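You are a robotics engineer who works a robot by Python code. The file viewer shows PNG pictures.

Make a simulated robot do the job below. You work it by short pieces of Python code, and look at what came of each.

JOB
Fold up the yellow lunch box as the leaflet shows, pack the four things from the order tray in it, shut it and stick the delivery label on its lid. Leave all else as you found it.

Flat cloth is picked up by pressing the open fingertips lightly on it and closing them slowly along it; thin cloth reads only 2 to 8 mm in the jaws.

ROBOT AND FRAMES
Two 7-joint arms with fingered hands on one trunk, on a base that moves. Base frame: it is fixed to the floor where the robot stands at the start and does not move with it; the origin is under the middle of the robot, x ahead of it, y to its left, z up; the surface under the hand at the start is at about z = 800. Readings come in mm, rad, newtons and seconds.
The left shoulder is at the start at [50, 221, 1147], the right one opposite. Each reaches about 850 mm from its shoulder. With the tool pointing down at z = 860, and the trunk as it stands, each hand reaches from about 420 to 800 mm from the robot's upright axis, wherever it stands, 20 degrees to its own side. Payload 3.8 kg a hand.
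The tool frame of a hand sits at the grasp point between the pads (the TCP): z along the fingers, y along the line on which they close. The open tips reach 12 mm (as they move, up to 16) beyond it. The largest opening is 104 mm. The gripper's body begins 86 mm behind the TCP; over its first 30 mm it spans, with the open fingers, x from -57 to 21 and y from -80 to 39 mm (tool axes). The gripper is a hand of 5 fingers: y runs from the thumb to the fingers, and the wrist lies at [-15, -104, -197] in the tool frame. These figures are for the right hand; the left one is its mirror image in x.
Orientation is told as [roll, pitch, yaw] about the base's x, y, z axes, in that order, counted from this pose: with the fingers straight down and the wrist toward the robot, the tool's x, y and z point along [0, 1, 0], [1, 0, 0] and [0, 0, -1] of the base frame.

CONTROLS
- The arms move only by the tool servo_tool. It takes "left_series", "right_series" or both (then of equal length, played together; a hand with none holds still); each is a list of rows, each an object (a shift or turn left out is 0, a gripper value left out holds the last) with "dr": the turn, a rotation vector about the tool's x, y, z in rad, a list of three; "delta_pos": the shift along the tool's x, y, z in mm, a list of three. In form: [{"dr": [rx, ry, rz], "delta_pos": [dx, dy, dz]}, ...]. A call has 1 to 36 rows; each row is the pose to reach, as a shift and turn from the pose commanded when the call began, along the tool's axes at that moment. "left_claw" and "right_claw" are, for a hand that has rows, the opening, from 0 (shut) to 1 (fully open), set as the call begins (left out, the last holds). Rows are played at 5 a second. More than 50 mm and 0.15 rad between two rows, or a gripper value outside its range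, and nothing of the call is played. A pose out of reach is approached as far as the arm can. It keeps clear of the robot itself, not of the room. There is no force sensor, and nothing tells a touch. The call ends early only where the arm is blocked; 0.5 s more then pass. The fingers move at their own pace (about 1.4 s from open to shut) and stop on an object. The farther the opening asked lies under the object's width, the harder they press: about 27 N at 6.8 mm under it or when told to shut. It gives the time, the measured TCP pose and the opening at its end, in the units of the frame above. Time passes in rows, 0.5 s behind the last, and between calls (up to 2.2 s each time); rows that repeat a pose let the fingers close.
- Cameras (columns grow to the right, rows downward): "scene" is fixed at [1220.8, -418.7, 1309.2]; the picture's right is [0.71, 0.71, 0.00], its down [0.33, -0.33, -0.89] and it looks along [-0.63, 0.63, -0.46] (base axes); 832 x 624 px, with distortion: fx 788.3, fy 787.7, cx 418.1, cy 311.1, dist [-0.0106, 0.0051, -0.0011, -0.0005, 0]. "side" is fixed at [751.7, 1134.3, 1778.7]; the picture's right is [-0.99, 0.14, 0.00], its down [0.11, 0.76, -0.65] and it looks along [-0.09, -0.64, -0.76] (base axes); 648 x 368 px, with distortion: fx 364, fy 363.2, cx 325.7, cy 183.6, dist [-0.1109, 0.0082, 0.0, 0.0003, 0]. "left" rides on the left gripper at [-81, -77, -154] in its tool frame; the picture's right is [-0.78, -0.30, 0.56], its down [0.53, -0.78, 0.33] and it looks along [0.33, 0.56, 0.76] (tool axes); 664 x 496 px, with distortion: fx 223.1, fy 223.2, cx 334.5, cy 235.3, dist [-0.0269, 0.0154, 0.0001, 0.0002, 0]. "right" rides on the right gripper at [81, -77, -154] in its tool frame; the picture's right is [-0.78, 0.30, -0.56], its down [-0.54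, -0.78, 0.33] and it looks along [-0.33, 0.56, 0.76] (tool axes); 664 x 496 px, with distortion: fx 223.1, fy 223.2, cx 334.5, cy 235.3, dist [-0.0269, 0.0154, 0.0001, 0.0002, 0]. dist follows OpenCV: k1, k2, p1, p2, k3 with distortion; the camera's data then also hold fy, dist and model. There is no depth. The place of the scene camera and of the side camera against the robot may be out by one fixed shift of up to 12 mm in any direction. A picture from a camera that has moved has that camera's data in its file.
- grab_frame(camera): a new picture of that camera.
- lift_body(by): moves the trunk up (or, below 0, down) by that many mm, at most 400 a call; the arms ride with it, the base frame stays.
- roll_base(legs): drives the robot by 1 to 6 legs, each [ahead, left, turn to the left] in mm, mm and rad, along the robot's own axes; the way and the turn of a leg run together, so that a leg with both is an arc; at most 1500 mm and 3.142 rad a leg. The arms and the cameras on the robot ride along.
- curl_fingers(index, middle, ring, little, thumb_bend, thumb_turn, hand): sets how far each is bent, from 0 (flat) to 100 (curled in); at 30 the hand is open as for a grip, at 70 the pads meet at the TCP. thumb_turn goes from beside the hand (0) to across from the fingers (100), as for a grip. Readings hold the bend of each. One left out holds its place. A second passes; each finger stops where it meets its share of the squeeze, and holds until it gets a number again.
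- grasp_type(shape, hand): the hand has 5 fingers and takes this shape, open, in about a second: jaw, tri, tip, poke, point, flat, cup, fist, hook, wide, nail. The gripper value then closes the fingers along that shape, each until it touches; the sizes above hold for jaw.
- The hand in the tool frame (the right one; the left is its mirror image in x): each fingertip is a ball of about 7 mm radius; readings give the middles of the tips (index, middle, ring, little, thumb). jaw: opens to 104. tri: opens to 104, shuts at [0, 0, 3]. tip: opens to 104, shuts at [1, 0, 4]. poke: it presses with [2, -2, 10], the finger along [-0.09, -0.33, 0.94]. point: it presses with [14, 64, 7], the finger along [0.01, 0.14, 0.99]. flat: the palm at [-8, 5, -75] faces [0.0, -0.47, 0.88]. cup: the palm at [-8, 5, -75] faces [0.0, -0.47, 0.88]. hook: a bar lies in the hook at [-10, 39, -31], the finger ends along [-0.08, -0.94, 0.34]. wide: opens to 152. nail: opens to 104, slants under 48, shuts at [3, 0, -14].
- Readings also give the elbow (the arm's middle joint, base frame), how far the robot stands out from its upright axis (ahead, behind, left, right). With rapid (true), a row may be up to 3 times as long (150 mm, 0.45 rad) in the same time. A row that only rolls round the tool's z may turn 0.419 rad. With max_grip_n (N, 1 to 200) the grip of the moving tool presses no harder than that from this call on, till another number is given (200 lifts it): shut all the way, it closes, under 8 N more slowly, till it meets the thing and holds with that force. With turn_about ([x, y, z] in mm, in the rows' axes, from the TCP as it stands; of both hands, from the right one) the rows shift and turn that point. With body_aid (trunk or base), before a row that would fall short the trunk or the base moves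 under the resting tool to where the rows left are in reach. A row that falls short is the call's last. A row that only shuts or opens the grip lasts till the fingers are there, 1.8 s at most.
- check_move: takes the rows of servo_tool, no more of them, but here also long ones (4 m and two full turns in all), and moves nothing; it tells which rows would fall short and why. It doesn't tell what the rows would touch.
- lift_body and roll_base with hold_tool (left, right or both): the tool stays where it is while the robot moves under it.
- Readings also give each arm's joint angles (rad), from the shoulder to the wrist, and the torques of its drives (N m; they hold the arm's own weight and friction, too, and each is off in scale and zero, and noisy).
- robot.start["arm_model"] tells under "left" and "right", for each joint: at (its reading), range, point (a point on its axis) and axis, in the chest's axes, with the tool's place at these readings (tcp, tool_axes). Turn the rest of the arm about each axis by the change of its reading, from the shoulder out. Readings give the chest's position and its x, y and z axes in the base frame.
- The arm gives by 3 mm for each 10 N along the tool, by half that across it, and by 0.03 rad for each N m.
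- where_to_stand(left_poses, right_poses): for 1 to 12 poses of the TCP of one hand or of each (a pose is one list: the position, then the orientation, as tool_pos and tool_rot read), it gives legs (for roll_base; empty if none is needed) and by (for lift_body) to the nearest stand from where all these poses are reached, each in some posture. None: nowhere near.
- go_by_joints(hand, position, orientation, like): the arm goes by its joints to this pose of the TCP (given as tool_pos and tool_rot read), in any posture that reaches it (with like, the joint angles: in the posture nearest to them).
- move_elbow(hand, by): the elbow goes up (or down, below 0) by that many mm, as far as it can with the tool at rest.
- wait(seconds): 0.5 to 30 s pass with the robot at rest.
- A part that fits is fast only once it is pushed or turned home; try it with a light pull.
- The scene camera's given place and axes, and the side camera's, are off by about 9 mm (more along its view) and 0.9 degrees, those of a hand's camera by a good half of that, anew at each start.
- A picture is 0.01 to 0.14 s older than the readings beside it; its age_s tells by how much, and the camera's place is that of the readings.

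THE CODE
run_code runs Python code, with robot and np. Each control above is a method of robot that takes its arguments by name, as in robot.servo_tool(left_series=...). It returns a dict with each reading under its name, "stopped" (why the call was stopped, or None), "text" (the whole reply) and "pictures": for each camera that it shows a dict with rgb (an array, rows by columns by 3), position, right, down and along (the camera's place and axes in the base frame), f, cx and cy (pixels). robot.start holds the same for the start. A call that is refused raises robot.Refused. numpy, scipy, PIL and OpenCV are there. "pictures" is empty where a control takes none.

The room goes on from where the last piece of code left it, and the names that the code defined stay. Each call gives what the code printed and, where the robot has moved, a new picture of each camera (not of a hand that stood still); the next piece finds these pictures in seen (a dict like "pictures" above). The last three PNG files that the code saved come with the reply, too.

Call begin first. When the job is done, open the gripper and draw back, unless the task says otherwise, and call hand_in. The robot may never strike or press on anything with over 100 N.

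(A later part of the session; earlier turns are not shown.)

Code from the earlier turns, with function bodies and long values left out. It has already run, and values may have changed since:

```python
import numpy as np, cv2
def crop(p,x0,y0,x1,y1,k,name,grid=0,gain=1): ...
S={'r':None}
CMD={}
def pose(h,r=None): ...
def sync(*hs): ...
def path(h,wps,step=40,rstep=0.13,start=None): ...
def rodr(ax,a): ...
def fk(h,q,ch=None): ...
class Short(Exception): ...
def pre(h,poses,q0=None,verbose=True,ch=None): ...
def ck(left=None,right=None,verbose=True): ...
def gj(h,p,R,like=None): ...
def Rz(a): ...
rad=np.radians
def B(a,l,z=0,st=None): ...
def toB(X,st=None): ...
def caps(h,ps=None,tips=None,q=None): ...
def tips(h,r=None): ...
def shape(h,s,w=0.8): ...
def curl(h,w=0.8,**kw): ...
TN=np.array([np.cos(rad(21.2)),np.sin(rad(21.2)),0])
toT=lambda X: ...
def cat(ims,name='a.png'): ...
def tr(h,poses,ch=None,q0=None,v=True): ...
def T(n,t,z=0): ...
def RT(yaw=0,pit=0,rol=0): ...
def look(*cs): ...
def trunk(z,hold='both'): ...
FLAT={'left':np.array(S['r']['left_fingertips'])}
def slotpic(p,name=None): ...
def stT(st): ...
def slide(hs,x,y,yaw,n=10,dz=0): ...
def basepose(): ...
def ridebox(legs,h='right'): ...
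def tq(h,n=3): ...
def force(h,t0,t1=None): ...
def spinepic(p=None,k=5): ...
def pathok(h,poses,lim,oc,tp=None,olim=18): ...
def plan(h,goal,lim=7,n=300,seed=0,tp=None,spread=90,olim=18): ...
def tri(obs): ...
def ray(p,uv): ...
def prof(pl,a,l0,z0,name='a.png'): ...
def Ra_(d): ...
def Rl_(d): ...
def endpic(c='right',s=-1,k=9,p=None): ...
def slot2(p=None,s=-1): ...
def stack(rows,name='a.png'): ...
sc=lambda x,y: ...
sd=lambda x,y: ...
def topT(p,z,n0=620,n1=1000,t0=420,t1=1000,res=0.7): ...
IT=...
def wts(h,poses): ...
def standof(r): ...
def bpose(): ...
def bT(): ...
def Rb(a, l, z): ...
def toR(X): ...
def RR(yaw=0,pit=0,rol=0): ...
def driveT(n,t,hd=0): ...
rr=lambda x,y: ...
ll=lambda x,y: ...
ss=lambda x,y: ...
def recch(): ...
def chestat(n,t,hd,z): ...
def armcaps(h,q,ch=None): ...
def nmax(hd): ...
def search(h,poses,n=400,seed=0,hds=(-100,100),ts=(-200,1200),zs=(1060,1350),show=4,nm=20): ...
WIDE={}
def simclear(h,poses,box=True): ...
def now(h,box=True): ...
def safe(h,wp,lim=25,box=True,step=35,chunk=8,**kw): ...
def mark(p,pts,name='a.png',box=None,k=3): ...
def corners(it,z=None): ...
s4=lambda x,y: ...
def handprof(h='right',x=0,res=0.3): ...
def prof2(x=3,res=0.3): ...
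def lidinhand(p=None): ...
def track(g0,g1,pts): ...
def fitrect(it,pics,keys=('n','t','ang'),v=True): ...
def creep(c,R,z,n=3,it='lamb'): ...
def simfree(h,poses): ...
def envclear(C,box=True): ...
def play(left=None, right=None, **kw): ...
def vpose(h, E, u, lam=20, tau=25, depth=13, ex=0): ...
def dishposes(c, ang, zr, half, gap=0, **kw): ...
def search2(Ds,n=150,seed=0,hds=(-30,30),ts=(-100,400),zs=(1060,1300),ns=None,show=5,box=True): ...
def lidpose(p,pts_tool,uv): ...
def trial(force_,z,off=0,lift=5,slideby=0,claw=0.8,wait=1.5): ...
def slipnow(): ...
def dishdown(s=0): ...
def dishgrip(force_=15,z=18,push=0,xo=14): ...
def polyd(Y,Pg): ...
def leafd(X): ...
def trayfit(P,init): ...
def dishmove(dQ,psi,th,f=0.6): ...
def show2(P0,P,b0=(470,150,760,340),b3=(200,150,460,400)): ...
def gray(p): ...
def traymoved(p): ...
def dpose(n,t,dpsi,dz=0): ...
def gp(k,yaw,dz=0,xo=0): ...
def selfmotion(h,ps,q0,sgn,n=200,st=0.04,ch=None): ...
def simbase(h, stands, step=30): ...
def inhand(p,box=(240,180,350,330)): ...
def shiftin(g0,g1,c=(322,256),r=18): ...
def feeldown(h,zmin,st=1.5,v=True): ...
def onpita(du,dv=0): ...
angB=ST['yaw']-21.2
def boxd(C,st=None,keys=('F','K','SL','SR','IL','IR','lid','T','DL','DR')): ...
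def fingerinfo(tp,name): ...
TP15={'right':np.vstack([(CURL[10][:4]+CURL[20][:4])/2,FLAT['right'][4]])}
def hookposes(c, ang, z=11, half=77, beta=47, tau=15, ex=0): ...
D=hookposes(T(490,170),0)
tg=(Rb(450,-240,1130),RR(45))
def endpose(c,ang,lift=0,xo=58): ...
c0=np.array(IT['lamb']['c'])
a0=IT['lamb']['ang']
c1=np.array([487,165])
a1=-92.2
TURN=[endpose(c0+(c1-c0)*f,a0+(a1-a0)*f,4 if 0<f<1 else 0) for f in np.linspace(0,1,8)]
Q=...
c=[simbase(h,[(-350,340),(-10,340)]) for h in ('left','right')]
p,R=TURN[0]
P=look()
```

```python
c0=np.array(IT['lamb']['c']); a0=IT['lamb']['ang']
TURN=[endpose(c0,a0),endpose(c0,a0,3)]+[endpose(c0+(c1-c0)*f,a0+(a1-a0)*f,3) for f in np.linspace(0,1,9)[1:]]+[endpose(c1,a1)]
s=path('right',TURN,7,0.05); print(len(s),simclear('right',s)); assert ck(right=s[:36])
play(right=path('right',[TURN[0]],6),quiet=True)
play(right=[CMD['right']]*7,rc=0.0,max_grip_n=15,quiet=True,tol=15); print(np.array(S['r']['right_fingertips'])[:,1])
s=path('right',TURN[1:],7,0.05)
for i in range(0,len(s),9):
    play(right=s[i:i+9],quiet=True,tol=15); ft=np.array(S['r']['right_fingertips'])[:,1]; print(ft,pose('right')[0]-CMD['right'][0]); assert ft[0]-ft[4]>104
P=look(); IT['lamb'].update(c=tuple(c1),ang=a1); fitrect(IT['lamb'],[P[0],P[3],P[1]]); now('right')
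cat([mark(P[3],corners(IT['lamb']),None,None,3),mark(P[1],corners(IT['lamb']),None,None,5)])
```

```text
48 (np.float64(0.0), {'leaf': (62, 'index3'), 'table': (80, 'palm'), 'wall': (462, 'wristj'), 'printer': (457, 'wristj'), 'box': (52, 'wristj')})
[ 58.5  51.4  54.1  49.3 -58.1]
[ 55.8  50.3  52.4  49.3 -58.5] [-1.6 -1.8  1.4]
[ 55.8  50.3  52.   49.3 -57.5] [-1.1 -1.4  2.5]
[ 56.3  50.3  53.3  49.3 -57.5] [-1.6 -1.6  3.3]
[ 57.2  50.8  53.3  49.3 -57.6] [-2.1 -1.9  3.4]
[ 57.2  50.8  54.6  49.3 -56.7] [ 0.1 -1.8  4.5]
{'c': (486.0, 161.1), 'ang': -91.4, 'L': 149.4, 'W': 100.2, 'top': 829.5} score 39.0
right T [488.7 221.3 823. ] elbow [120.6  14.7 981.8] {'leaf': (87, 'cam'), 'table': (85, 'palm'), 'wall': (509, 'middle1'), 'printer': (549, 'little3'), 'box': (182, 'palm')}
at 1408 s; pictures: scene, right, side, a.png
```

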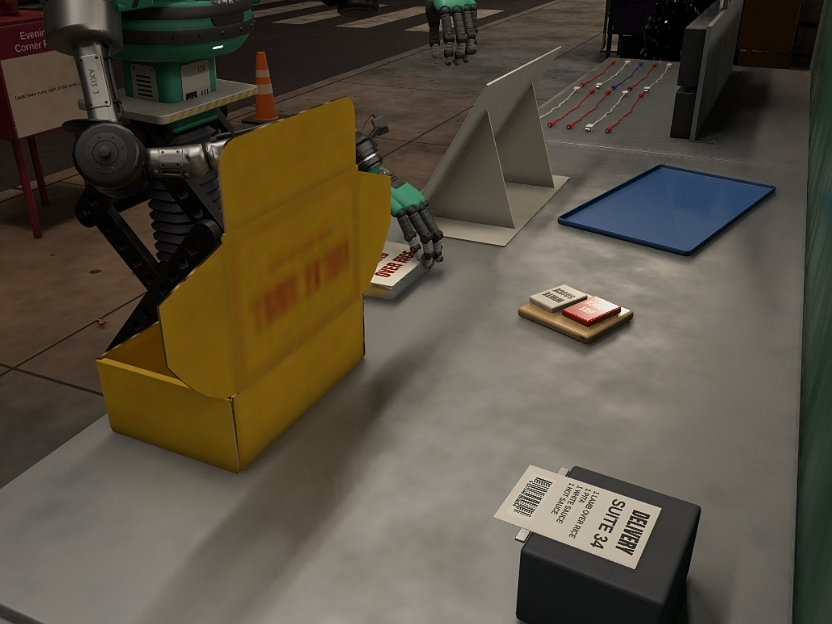

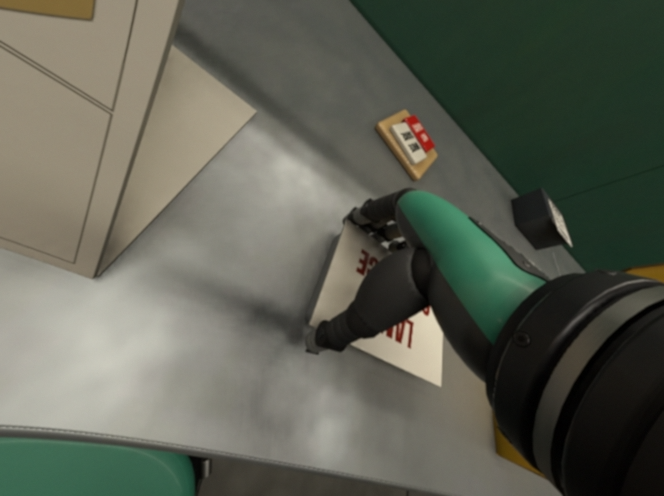

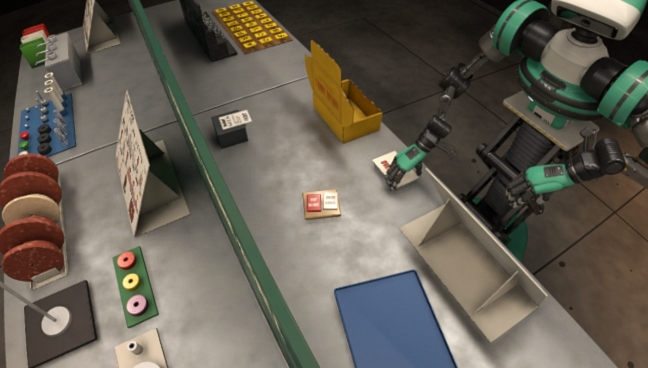

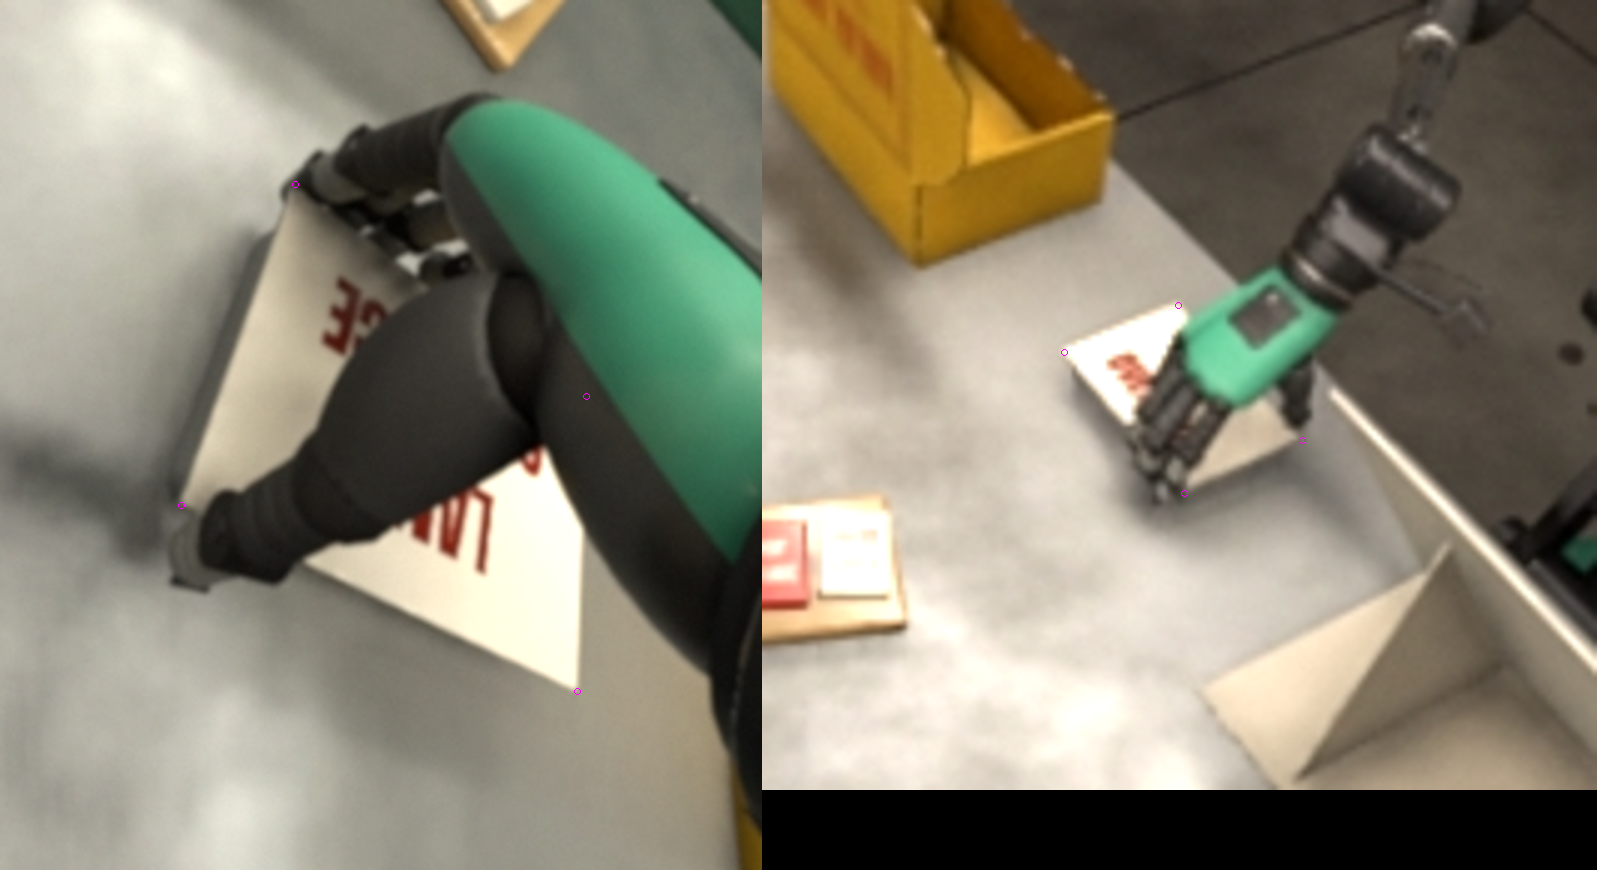

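```python
play(right=[CMD['right']]*4,rc=0.82,max_grip_n=200,quiet=True,tol=15)
pc,Rc=CMD['right']; play(right=path('right',[(pc+[0,0,40],Rc,8),(pc+[0,0,130],Rc,25)]),quiet=True,tol=15); sync()
P=look(); fitrect(IT['lamb'],[P[0],P[3],P[1]])
c=[simbase(h,[(-250,340),(-250,162)]) for h in ('left','right')]; print(c); assert min(v[0] for d in c for v in d.values())>45
driveT(-250,340,0); driveT(-250,162,0); sync()
for h in ('left','right'):
    shape(h,'flat'); curl(h,index=10,middle=10,ring=10,little=4)
    print(np.array(S['r'][h+'_fingertips']))
b,hd=bT()
D=hookposes(T(b[0]+540,b[1]),hd,z=130,half=120)
for h in ('left','right'):
    s=path(h,[D[h]],30,0.11); print(h,simclear(h,s),pre(h,s)[1][-1].round(2))
sl=path('left',[D['left']],30,0.11); sr=path('right',[D['right']],30,0.11); print(len(sl),len(sr),ck(right=sr),ck(left=sl))
```

```text
{'c': (486.2, 159.5), 'ang': -91.5, 'L': 149.4, 'W': 100.2, 'top': 829.5} score 51.5
[{'leaf': (117, 'little3'), 'table': (328, 'palm'), 'wall': (625, 'ring1'), 'printer': (922, 'middle1'), 'box': (488, 'index2')}, {'leaf': (118, 'index1'), 'table': (214, 'palm'), 'wall': (530, 'middle2'), 'printer': (569, 'little3'), 'box': (122, 'ring3')}]
base [-357.5, 226.2, 0.373]
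(array([-251.5,  340.2]), np.float64(0.17132575837970876)) None
base [-282.8, 59.1, 0.367]
(array([-242.3,  157.4]), np.float64(-0.17244891869878742)) None
left [10.0, 10.0, 10.0, 2.0, 33.0, 5.0] [[-9.8, 85.4, -14.4], [11.4, 92.2, -8.3], [31.2, 87.3, -13.0], [54.3, 73.1, -32.7], [-41.9, 57.0, -46.3]]
[[ -9.8  85.4 -14.4]
 [ 11.4  92.2  -8.3]
 [ 31.2  87.3 -13. ]
 [ 54.3  73.1 -32.7]
 [-41.9  57.  -46.3]]
right [9.0, 10.0, 10.0, 3.0, 34.0, 6.0] [[9.2, 85.5, -13.0], [-9.8, 92.3, -7.9], [-31.0, 87.7, -12.9], [-53.7, 73.0, -32.8], [41.0, 56.6, -47.1]]
[[  9.2  85.5 -13. ]
 [ -9.8  92.3  -7.9]
 [-31.   87.7 -12.9]
 [-53.7  73.  -32.8]
 [ 41.   56.6 -47.1]]
left worst [0.01, 0.0, 21.0] q end [1.18, 0.65, -1.14, 1.69, 1.14, -1.45, 2.47]
left (np.float64(0.0), {'leaf': (162, 'index3'), 'table': (217, 'palm'), 'wall': (712, 'cam'), 'printer': (769, 'thumb2'), 'box': (353, 'index3')}) [ 1.2  0.7 -1.1  1.7  1.1 -1.4  2.5]
right worst [0.01, 0.0, 14.0] q end [1.06, 0.6, -0.98, 1.7, 1.03, -1.54, 2.44]
right (np.float64(0.0), {'leaf': (326, 'thumb3'), 'table': (217, 'palm'), 'wall': (713, 'cam'), 'printer': (596, 'middle3'), 'box': (101, 'middle3')}) [ 1.1  0.6 -1.   1.7  1.  -1.5  2.4]
22 15 True True
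at 1423 s; pictures: scene, right, left, side
```

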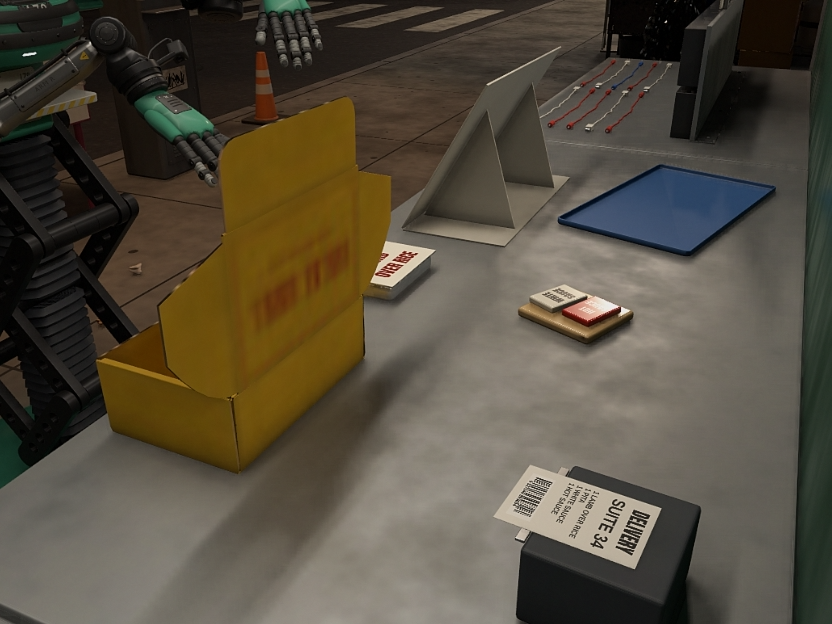

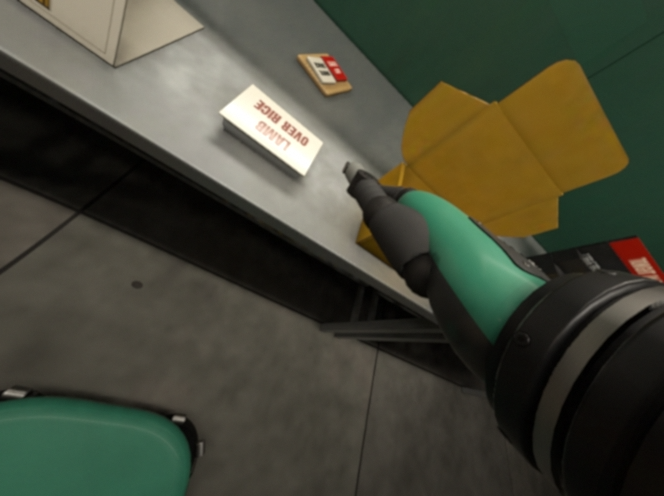

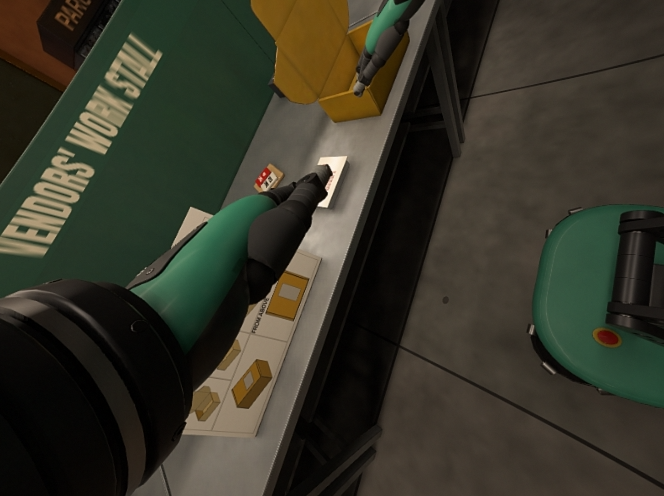

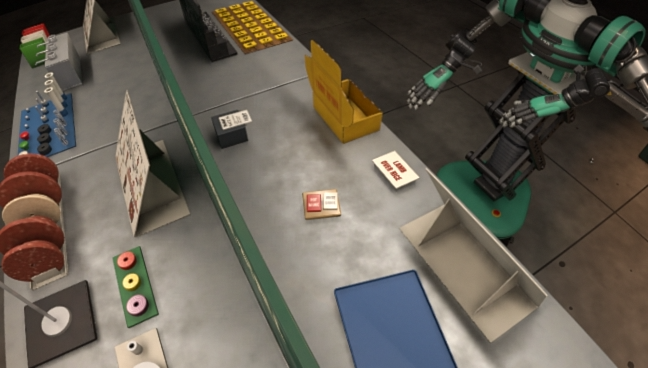

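```python
safe('right',[D['right']],lim=60); safe('left',[D['left']],lim=60)
def both(Ds,step=8,chunk=12,tol=15,v=True):
    n=max(len(path(h,[D[h] for D in Ds],step,0.05)) for h in ('left','right')); out={}
    for h in ('left','right'):
        s=[]; a=CMD[h]
        for D in Ds:
            N=max(1,int(np.ceil(max(np.linalg.norm(D[g][0]-(CMD[g] if D is Ds[0] else prevD[g])[0]) for g in ('left','right'))/step)))
            rv=cv2.Rodrigues(D[h][1]@a[1].T)[0].ravel()
            s+=[(a[0]+(D[h][0]-a[0])*k/N,cv2.Rodrigues(rv*k/N)[0]@a[1]) for k in range(1,N+1)]; a=D[h]; prevD=D
        out[h]=s
    if not ck(left=out['left'][:36],right=out['right'][:36]): raise Short('no reach')
    for i in range(0,len(out['left']),chunk): play(left=out['left'][i:i+chunk],right=out['right'][i:i+chunk],quiet=True,tol=tol)
    if v: print({h:(pose(h)[0]-CMD[h][0])@Rz(rad(21.2)) for h in ('left','right')})
both([hookposes(T(b[0]+540,b[1]),hd,z=130,half=72)],10)
print(S['r']['left_joint angles'],S['r']['right_joint angles'])
both([hookposes(T(b[0]+540,b[1]),hd,z=130,half=90)],10)
P=look()
```

```text
right T [292.5  94.2 990.3] elbow [ -25.8 -115.  1023.7] {'leaf': (356, 'index3'), 'table': (218, 'palm'), 'wall': (714, 'cam'), 'printer': (612, 'thumb3'), 'box': (124, 'index3')}
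left T [291.9 213.7 990.4] elbow [ -15.   461.5 1044.7] {'leaf': (167, 'index3'), 'table': (218, 'palm'), 'wall': (714, 'cam'), 'printer': (769, 'thumb2'), 'box': (350, 'index3')}
{'left': array([-1.2, -1. ,  1.6]), 'right': array([ 0.6, -2.7,  0. ])}
[0.831, 0.239, -0.648, 1.637, 0.644, -1.785, 2.286] [0.789, 0.204, -0.583, 1.642, 0.585, -1.81, 2.246]
{'left': array([-1.8, -2.3,  1.8]), 'right': array([-0.1, -4. , -0.3])}
at 1435 s; pictures: scene, right, left, side
```

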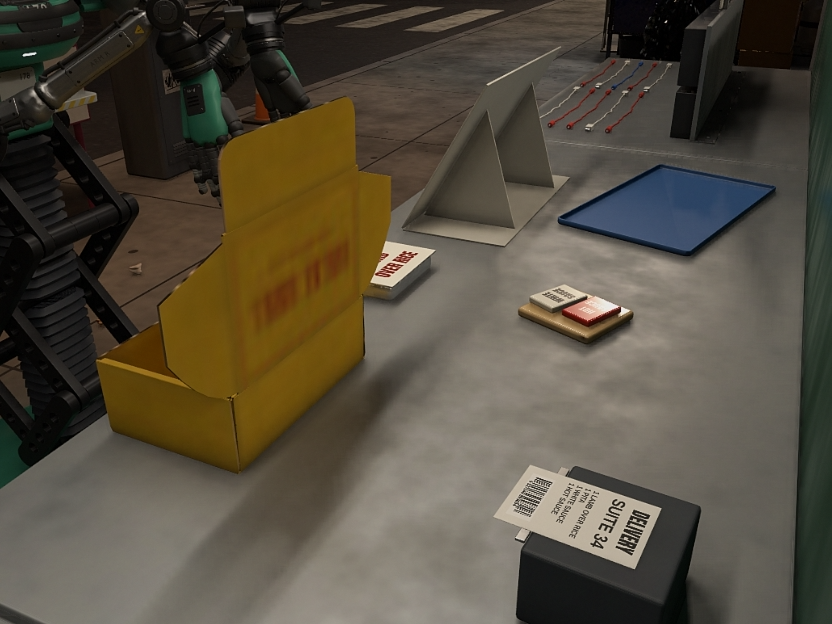

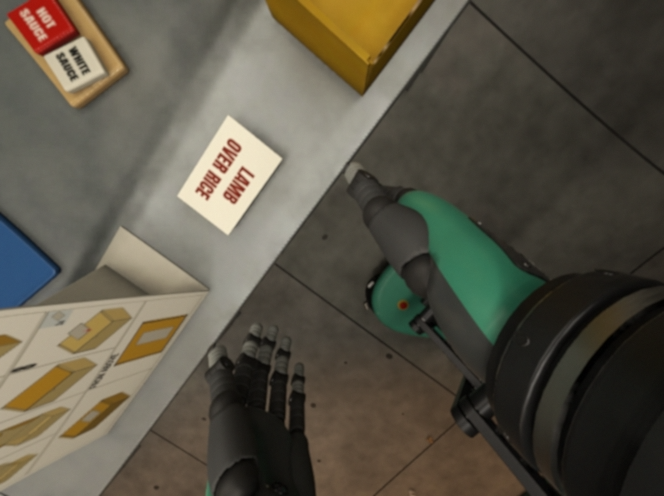

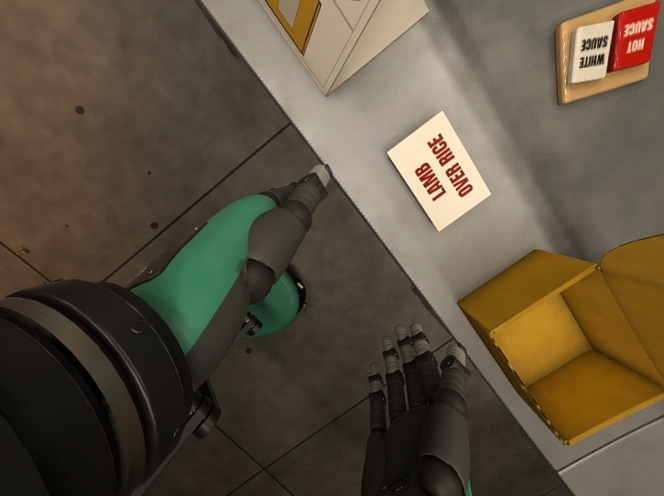

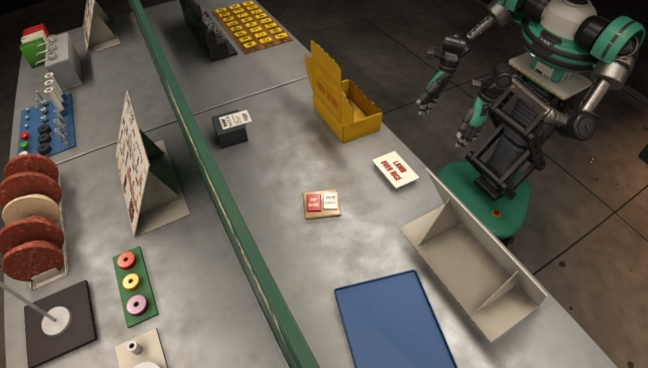

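```python
trunk(1275,hold=None)
c=[simbase(h,[(-54,160)]) for h in ('left','right')]; print(c); assert min(v[0] for d in c for v in d.values())>35
driveT(-54,160,0); sync()
P=look(); fitrect(IT['lamb'],[P[2],P[3]]); a_=dict(IT['lamb']); fitrect(a_,[P[2]]); fitrect(a_,[P[3]]); fitrect(a_,[P[0],P[1]])
for h in ('left','right'): now(h); print(toT(tips(h)))
cat([mark(P[2],corners(IT['lamb']),None,None,3),mark(P[3],corners(IT['lamb']),None,None,3)])
```

```text
chest [-305.9, 51.0, 1276.1] 
[{'leaf': (86, 'index2'), 'table': (239, 'palm'), 'wall': (523, 'cam'), 'printer': (637, 'thumb2'), 'box': (244, 'thumb1')}, {'leaf': (271, 'thumb1'), 'table': (236, 'palm'), 'wall': (524, 'cam'), 'printer': (488, 'thumb3'), 'box': (67, 'thumb3')}]
base [-111.7, 130.1, 0.373]
(array([-57.1, 161.7]), np.float64(0.17132575837970876)) None
{'c': (484.6, 159.3), 'ang': -91.5, 'L': 149.4, 'W': 100.2, 'top': 829.5} score 38.2
{'c': (484.1, 158.6), 'ang': -91.4, 'L': 149.4, 'W': 100.2, 'top': 829.5} score 20.8
{'c': (485.4, 160.5), 'ang': -91.4, 'L': 149.4, 'W': 100.2, 'top': 829.5} score 18.9
{'c': (485.8, 157.4), 'ang': -91.2, 'L': 149.4, 'W': 100.2, 'top': 829.5} score 39.3
left T [ 477.1  187.5 1028.9] elbow [ 153.6  374.8 1055.1] {'leaf': (87, 'index2'), 'table': (241, 'palm'), 'wall': (529, 'cam'), 'printer': (641, 'thumb2'), 'box': (246, 'thumb1')}
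[[ 500.6  256.3  980.9]
 [ 482.5  256.6  966.5]
 [ 461.6  256.7  967.8]
 [ 432.7  262.8  985.5]
 [ 520.4  260.1 1030.3]]
right T [ 478.6  127.2 1026.3] elbow [ 150.6  -46.7 1049.2] {'leaf': (271, 'thumb1'), 'table': (238, 'palm'), 'wall': (528, 'cam'), 'printer': (491, 'thumb3'), 'box': (70, 'thumb3')}
[[ 501.5   59.6  976.6]
 [ 485.3   58.8  963.5]
 [ 464.3   59.3  965.6]
 [ 434.3   52.3  982.3]
 [ 520.5   54.1 1027.7]]
at 1439 s; pictures: scene, right, left, side, a.png
```

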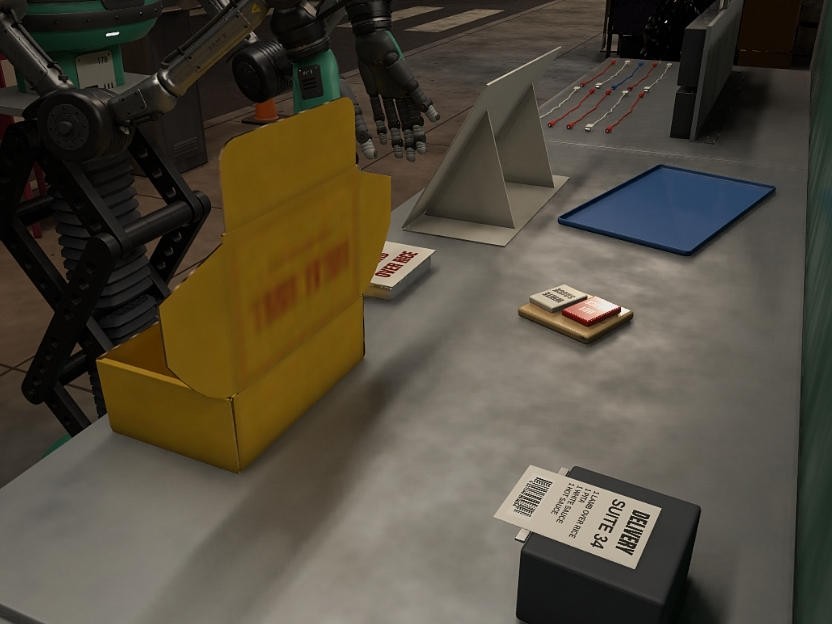

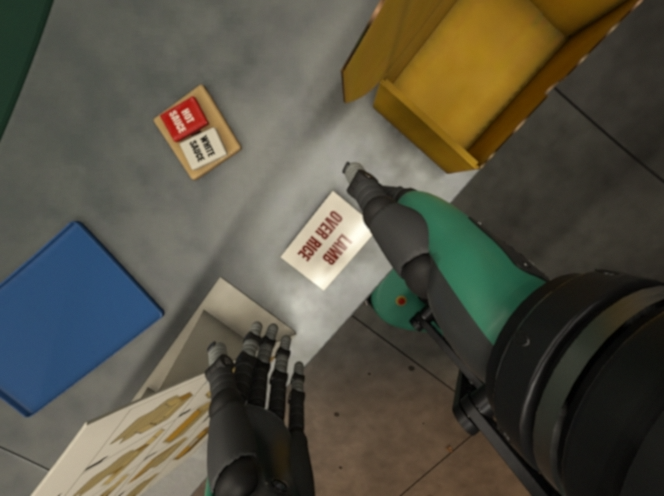

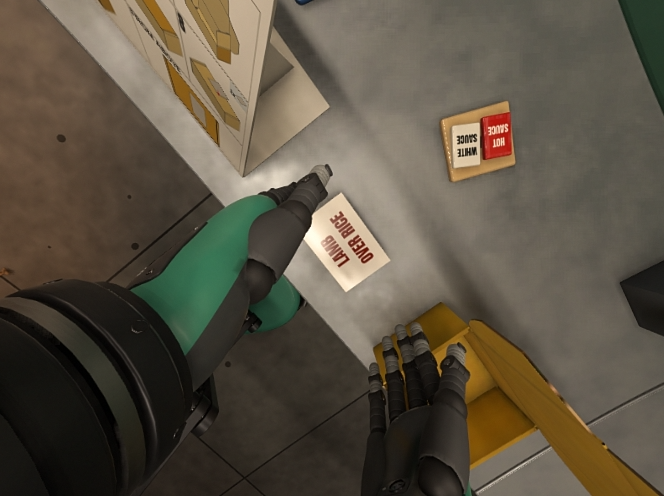

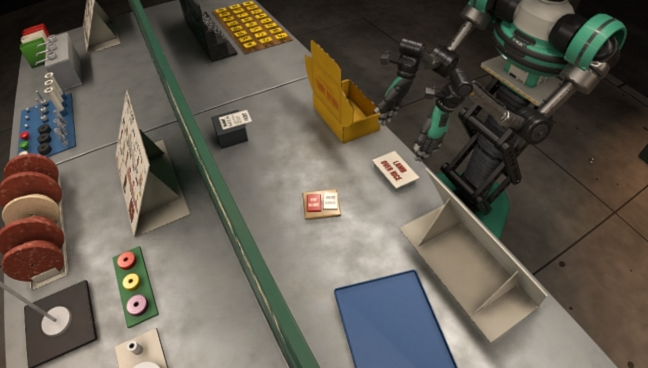

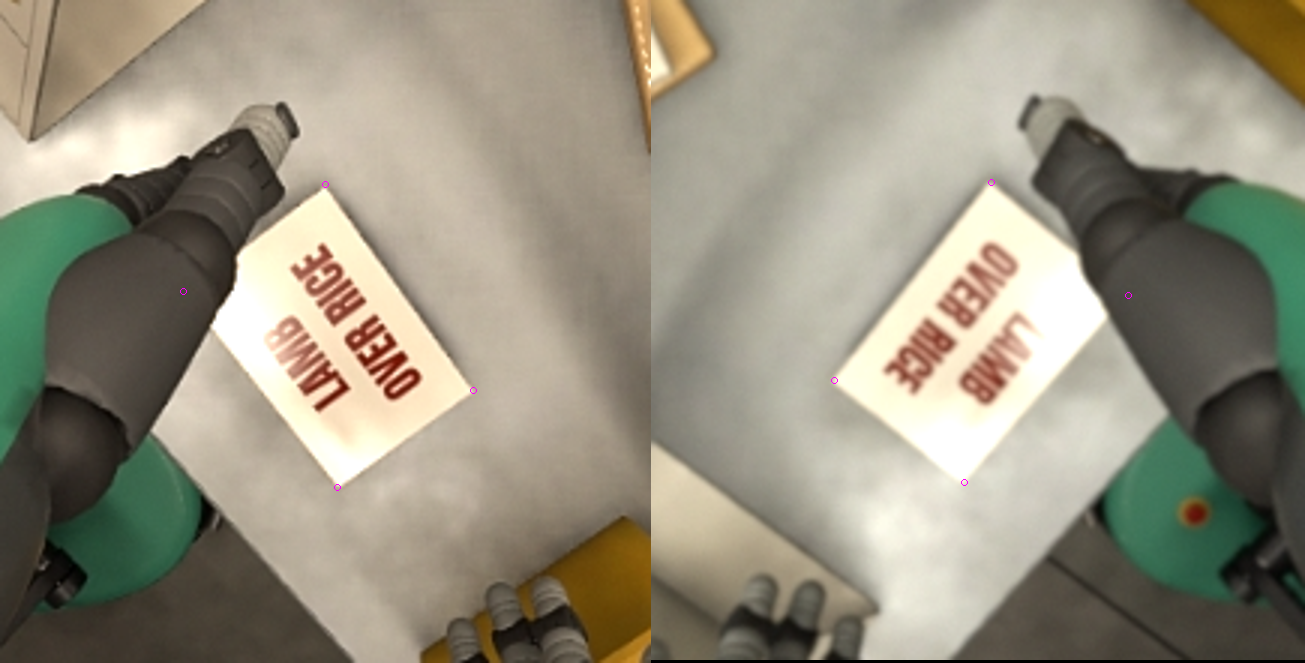

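```python
cD=T(485,159.2); aD=-1.4
for h in ('left','right'): curl(h,index=6,middle=6,ring=6,little=0)
both([hookposes(cD,aD,z=60,half=78,ex=5)],15)
both([hookposes(cD,aD,z=20,half=78,ex=5)],6)
for h in ('left','right'): print(toT(tips(h))-[485,159.2,800])
P=look(); cat([crop(P[2],250,150,500,430,3,None,gain=1.0),crop(P[3],170,150,420,430,3,None,gain=1.0)])
```

```text
left [6.0, 6.0, 6.0, 0.0, 33.0, 3.0] [[-9.4, 90.3, -17.6], [10.8, 98.5, -12.7], [32.2, 90.7, -16.9], [55.3, 76.0, -37.6], [-41.9, 57.0, -46.3]]
right [5.0, 6.0, 6.0, 0.0, 70.0, 3.0] [[10.4, 89.8, -17.2], [-9.7, 97.8, -11.3], [-30.9, 90.8, -17.5], [-54.8, 75.7, -36.5], [40.3, 57.4, -47.9]]
{'left': array([ 2.4,  1. , -1.9]), 'right': array([-0. ,  1.5,  0. ])}
{'left': array([ 2.3,  0.5, -1.2]), 'right': array([1.2, 0.7, 0.4])}
[[ 27.9  92.1  28.9]
 [ 10.9  94.5  14.7]
 [-12.   92.8  17.5]
 [-40.7  98.5  35.5]
 [ 48.   89.8  79.7]]
[[ 23.2 -91.2  30.5]
 [  6.4 -91.8  15.7]
 [-16.5 -90.9  19.2]
 [-45.9 -93.7  36.2]
 [ 40.5 -92.2  81.4]]
at 1446 s; pictures: scene, right, left, side, a.png
```

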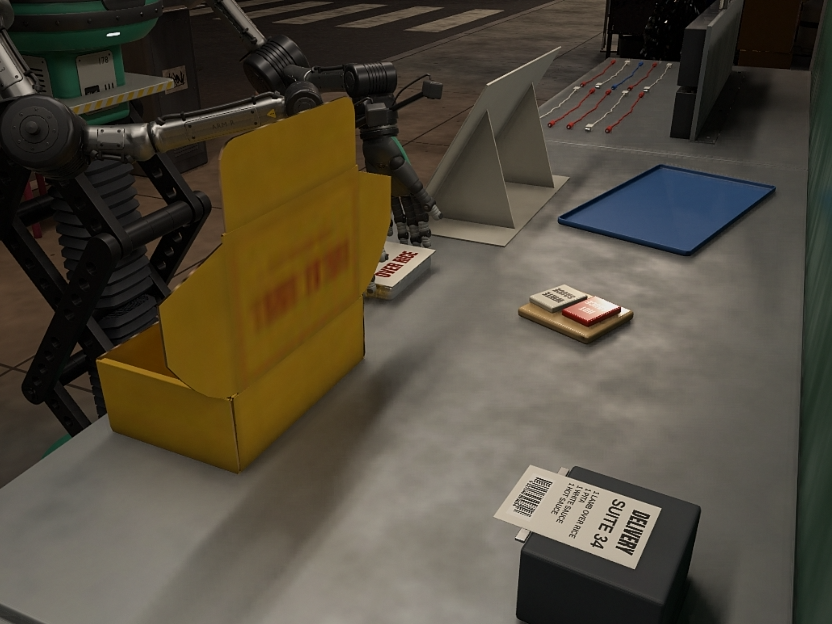

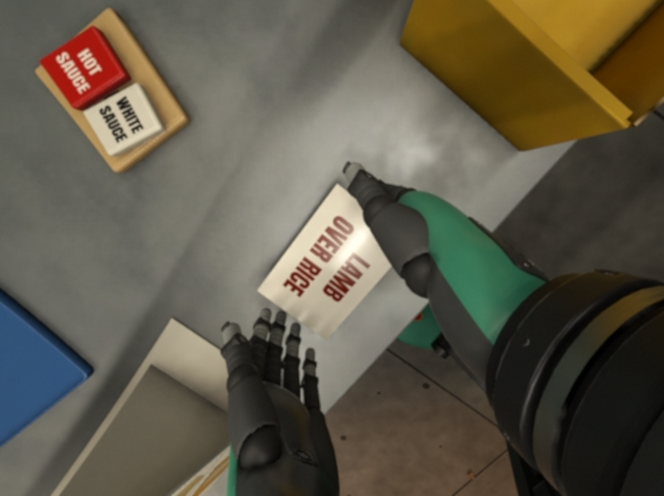

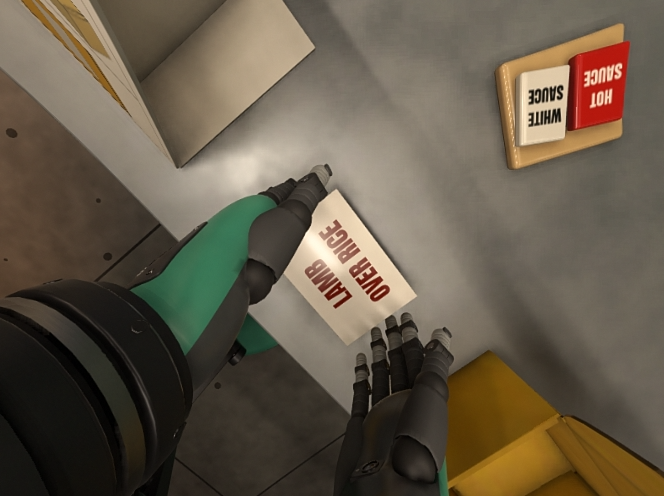

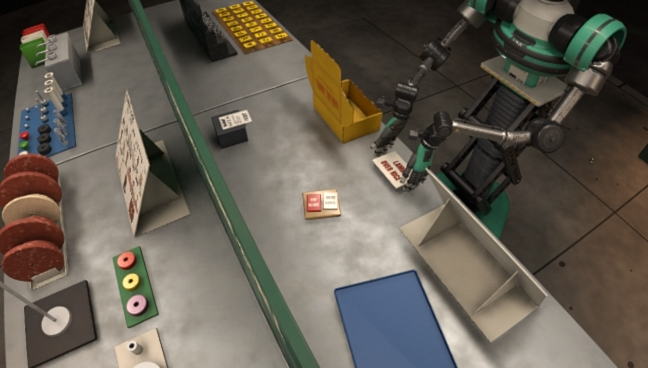

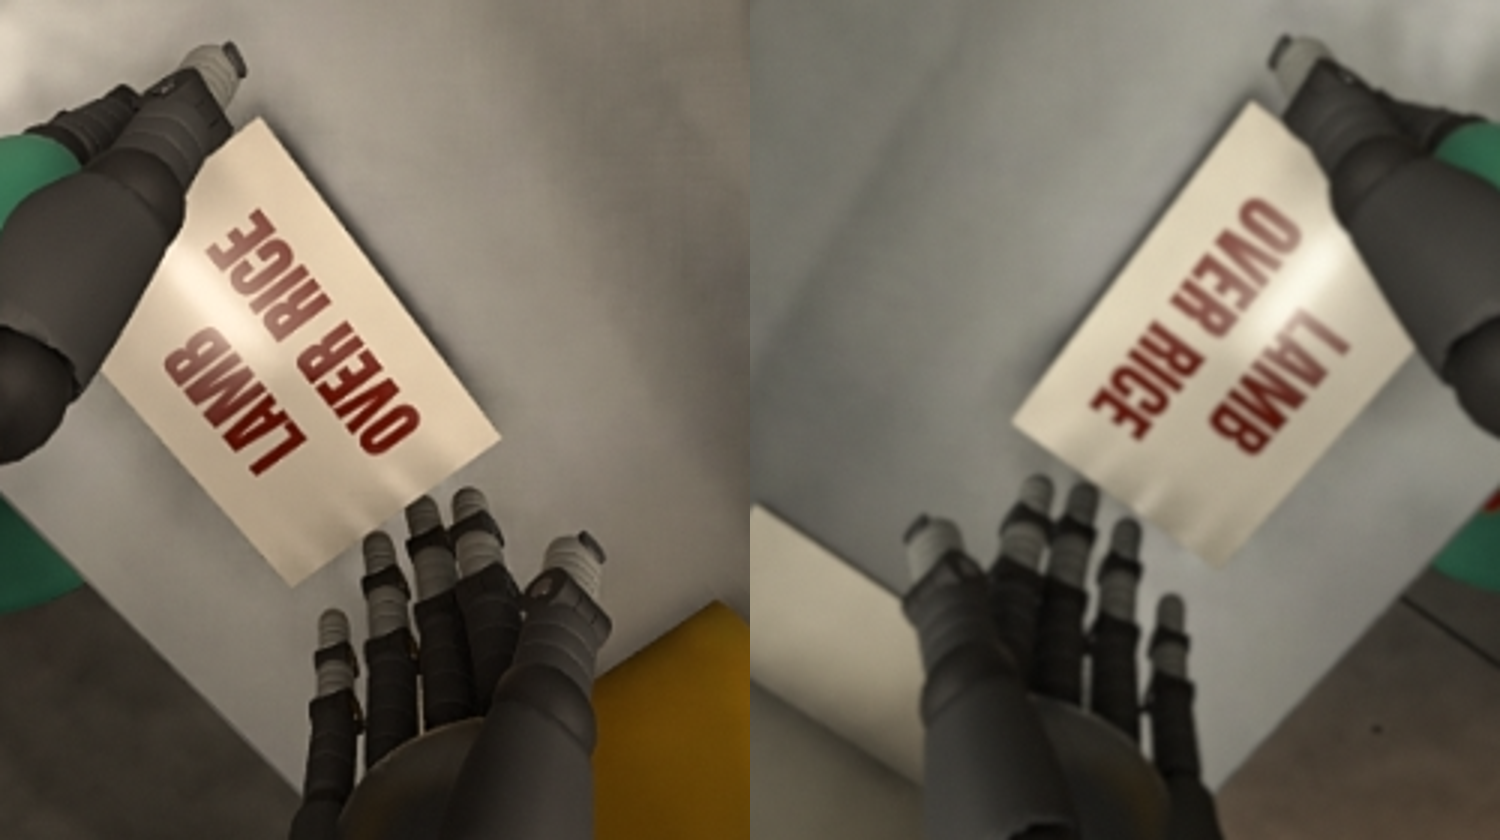

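```python
def tp2():
    for h in ('left','right'): print(h,(toT(tips(h))-[485,159.2,800])[:4].round(1).tolist(),S['r'][h+'_bend'][:4],((pose(h)[0]-CMD[h][0])@Rz(rad(21.2))).round(1))
D=hookposes(cD,aD,z=15,half=75,ex=5); both([D],4)
play(left=[D['left']],right=[D['right']],max_grip_n=14,quiet=True)
for h in ('left','right'): curl(h,index=12,middle=12,ring=12)
D=hookposes(cD,aD,z=12.5,half=75,ex=5); both([D],4); tp2()
curl('left',index=17,middle=17,ring=17); curl('right',index=24,middle=24,ring=24); curl('left',index=24,middle=24,ring=24); tp2()
P0=look()
both([hookposes(cD,aD,z=25,half=75,ex=5)],3); tp2()
P=look(); cat([crop(P0[2],250,150,500,430,3,None),crop(P[2],250,150,500,430,3,None)],'a.png'); cat([crop(P0[0],350,200,460,320,6,None,gain=1.3),crop(P[0],350,200,460,320,6,None,gain=1.3)],'b.png')
print(shiftin(inhand(P0[2]),inhand(P[2]),(360,275),20),shiftin(inhand(P0[3]),inhand(P[3]),(305,270),20))
```

```text
{'left': array([ 1.2,  0.7, -1.3]), 'right': array([ 1.3,  0.4, -0.6])}
left [11.0, 12.0, 12.0, 0.0, 33.0, 5.0] [[-10.0, 84.0, -11.0], [11.3, 90.6, -7.0], [29.7, 84.2, -11.4], [55.3, 76.0, -37.6], [-41.9, 57.0, -46.3]]
right [11.0, 12.0, 12.0, 0.0, 34.0, 6.0] [[9.4, 83.5, -10.4], [-10.2, 88.8, -4.4], [-31.8, 84.0, -11.8], [-54.8, 75.7, -36.5], [41.3, 57.5, -47.2]]
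{'left': array([ 2.1,  1.2, -0.6]), 'right': array([0.4, 0.2, 0.4])}
left [[28.0, 83.9, 22.4], [9.6, 82.7, 9.6], [-10.2, 82.0, 12.3], [-40.8, 96.2, 28.8]] [8.0, 12.0, 12.0, 0.0] [ 2.1  1.2 -0.6]
right [[21.7, -79.3, 22.7], [4.9, -78.1, 10.0], [-16.8, -79.1, 12.4], [-46.7, -91.2, 28.9]] [10.0, 12.0, 12.0, 0.0] [0.4 0.2 0.4]
left [16.0, 17.0, 17.0, 0.0, 33.0, 5.0] [[-5.4, 77.6, -7.4], [10.0, 81.2, -1.7], [30.3, 77.8, -7.3], [55.3, 76.0, -37.6], [-41.9, 57.0, -46.3]]
right [16.0, 17.0, 19.0, 0.0, 34.0, 6.0] [[8.3, 76.9, -7.7], [-10.5, 81.2, -1.6], [-28.8, 75.3, -7.4], [-54.8, 75.7, -36.5], [41.3, 57.5, -47.2]]
left [17.0, 19.0, 20.0, 0.0, 33.0, 5.0] [[-9.6, 76.2, -6.2], [9.1, 78.1, 0.3], [25.3, 74.0, -4.7], [55.3, 76.0, -37.6], [-41.9, 57.0, -46.3]]
left [[27.4, 77.8, 22.6], [10.7, 75.0, 12.2], [-6.5, 76.2, 14.3], [-40.2, 102.3, 27.4]] [17.0, 19.0, 20.0, 0.0] [ 2.8  6.6 -3.2]
right [[20.3, -81.1, 22.9], [5.3, -77.2, 12.3], [-16.7, -77.0, 15.1], [-46.1, -96.8, 28.5]] [15.0, 16.0, 19.0, 0.0] [ 1.7 -5.  -1.4]
{'left': array([ 3.7,  7.4, -1.6]), 'right': array([ 1.7, -3.6, -1.5])}
left [[28.3, 78.7, 36.7], [11.6, 75.8, 26.3], [-5.6, 77.0, 28.3], [-39.4, 102.9, 41.4]] [17.0, 19.0, 20.0, 0.0] [ 3.7  7.4 -1.6]
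right [[21.5, -80.5, 35.3], [5.0, -77.8, 23.3], [-16.1, -76.0, 26.0], [-45.9, -95.5, 40.8]] [14.0, 16.0, 18.0, 0.0] [ 1.7 -3.6 -1.5]
(np.float64(0.0), np.float64(0.0), 0.93) (np.float64(1.0), np.float64(0.0), 0.95)
at 1460 s; pictures: scene, right, left, side, a.png, b.png
```

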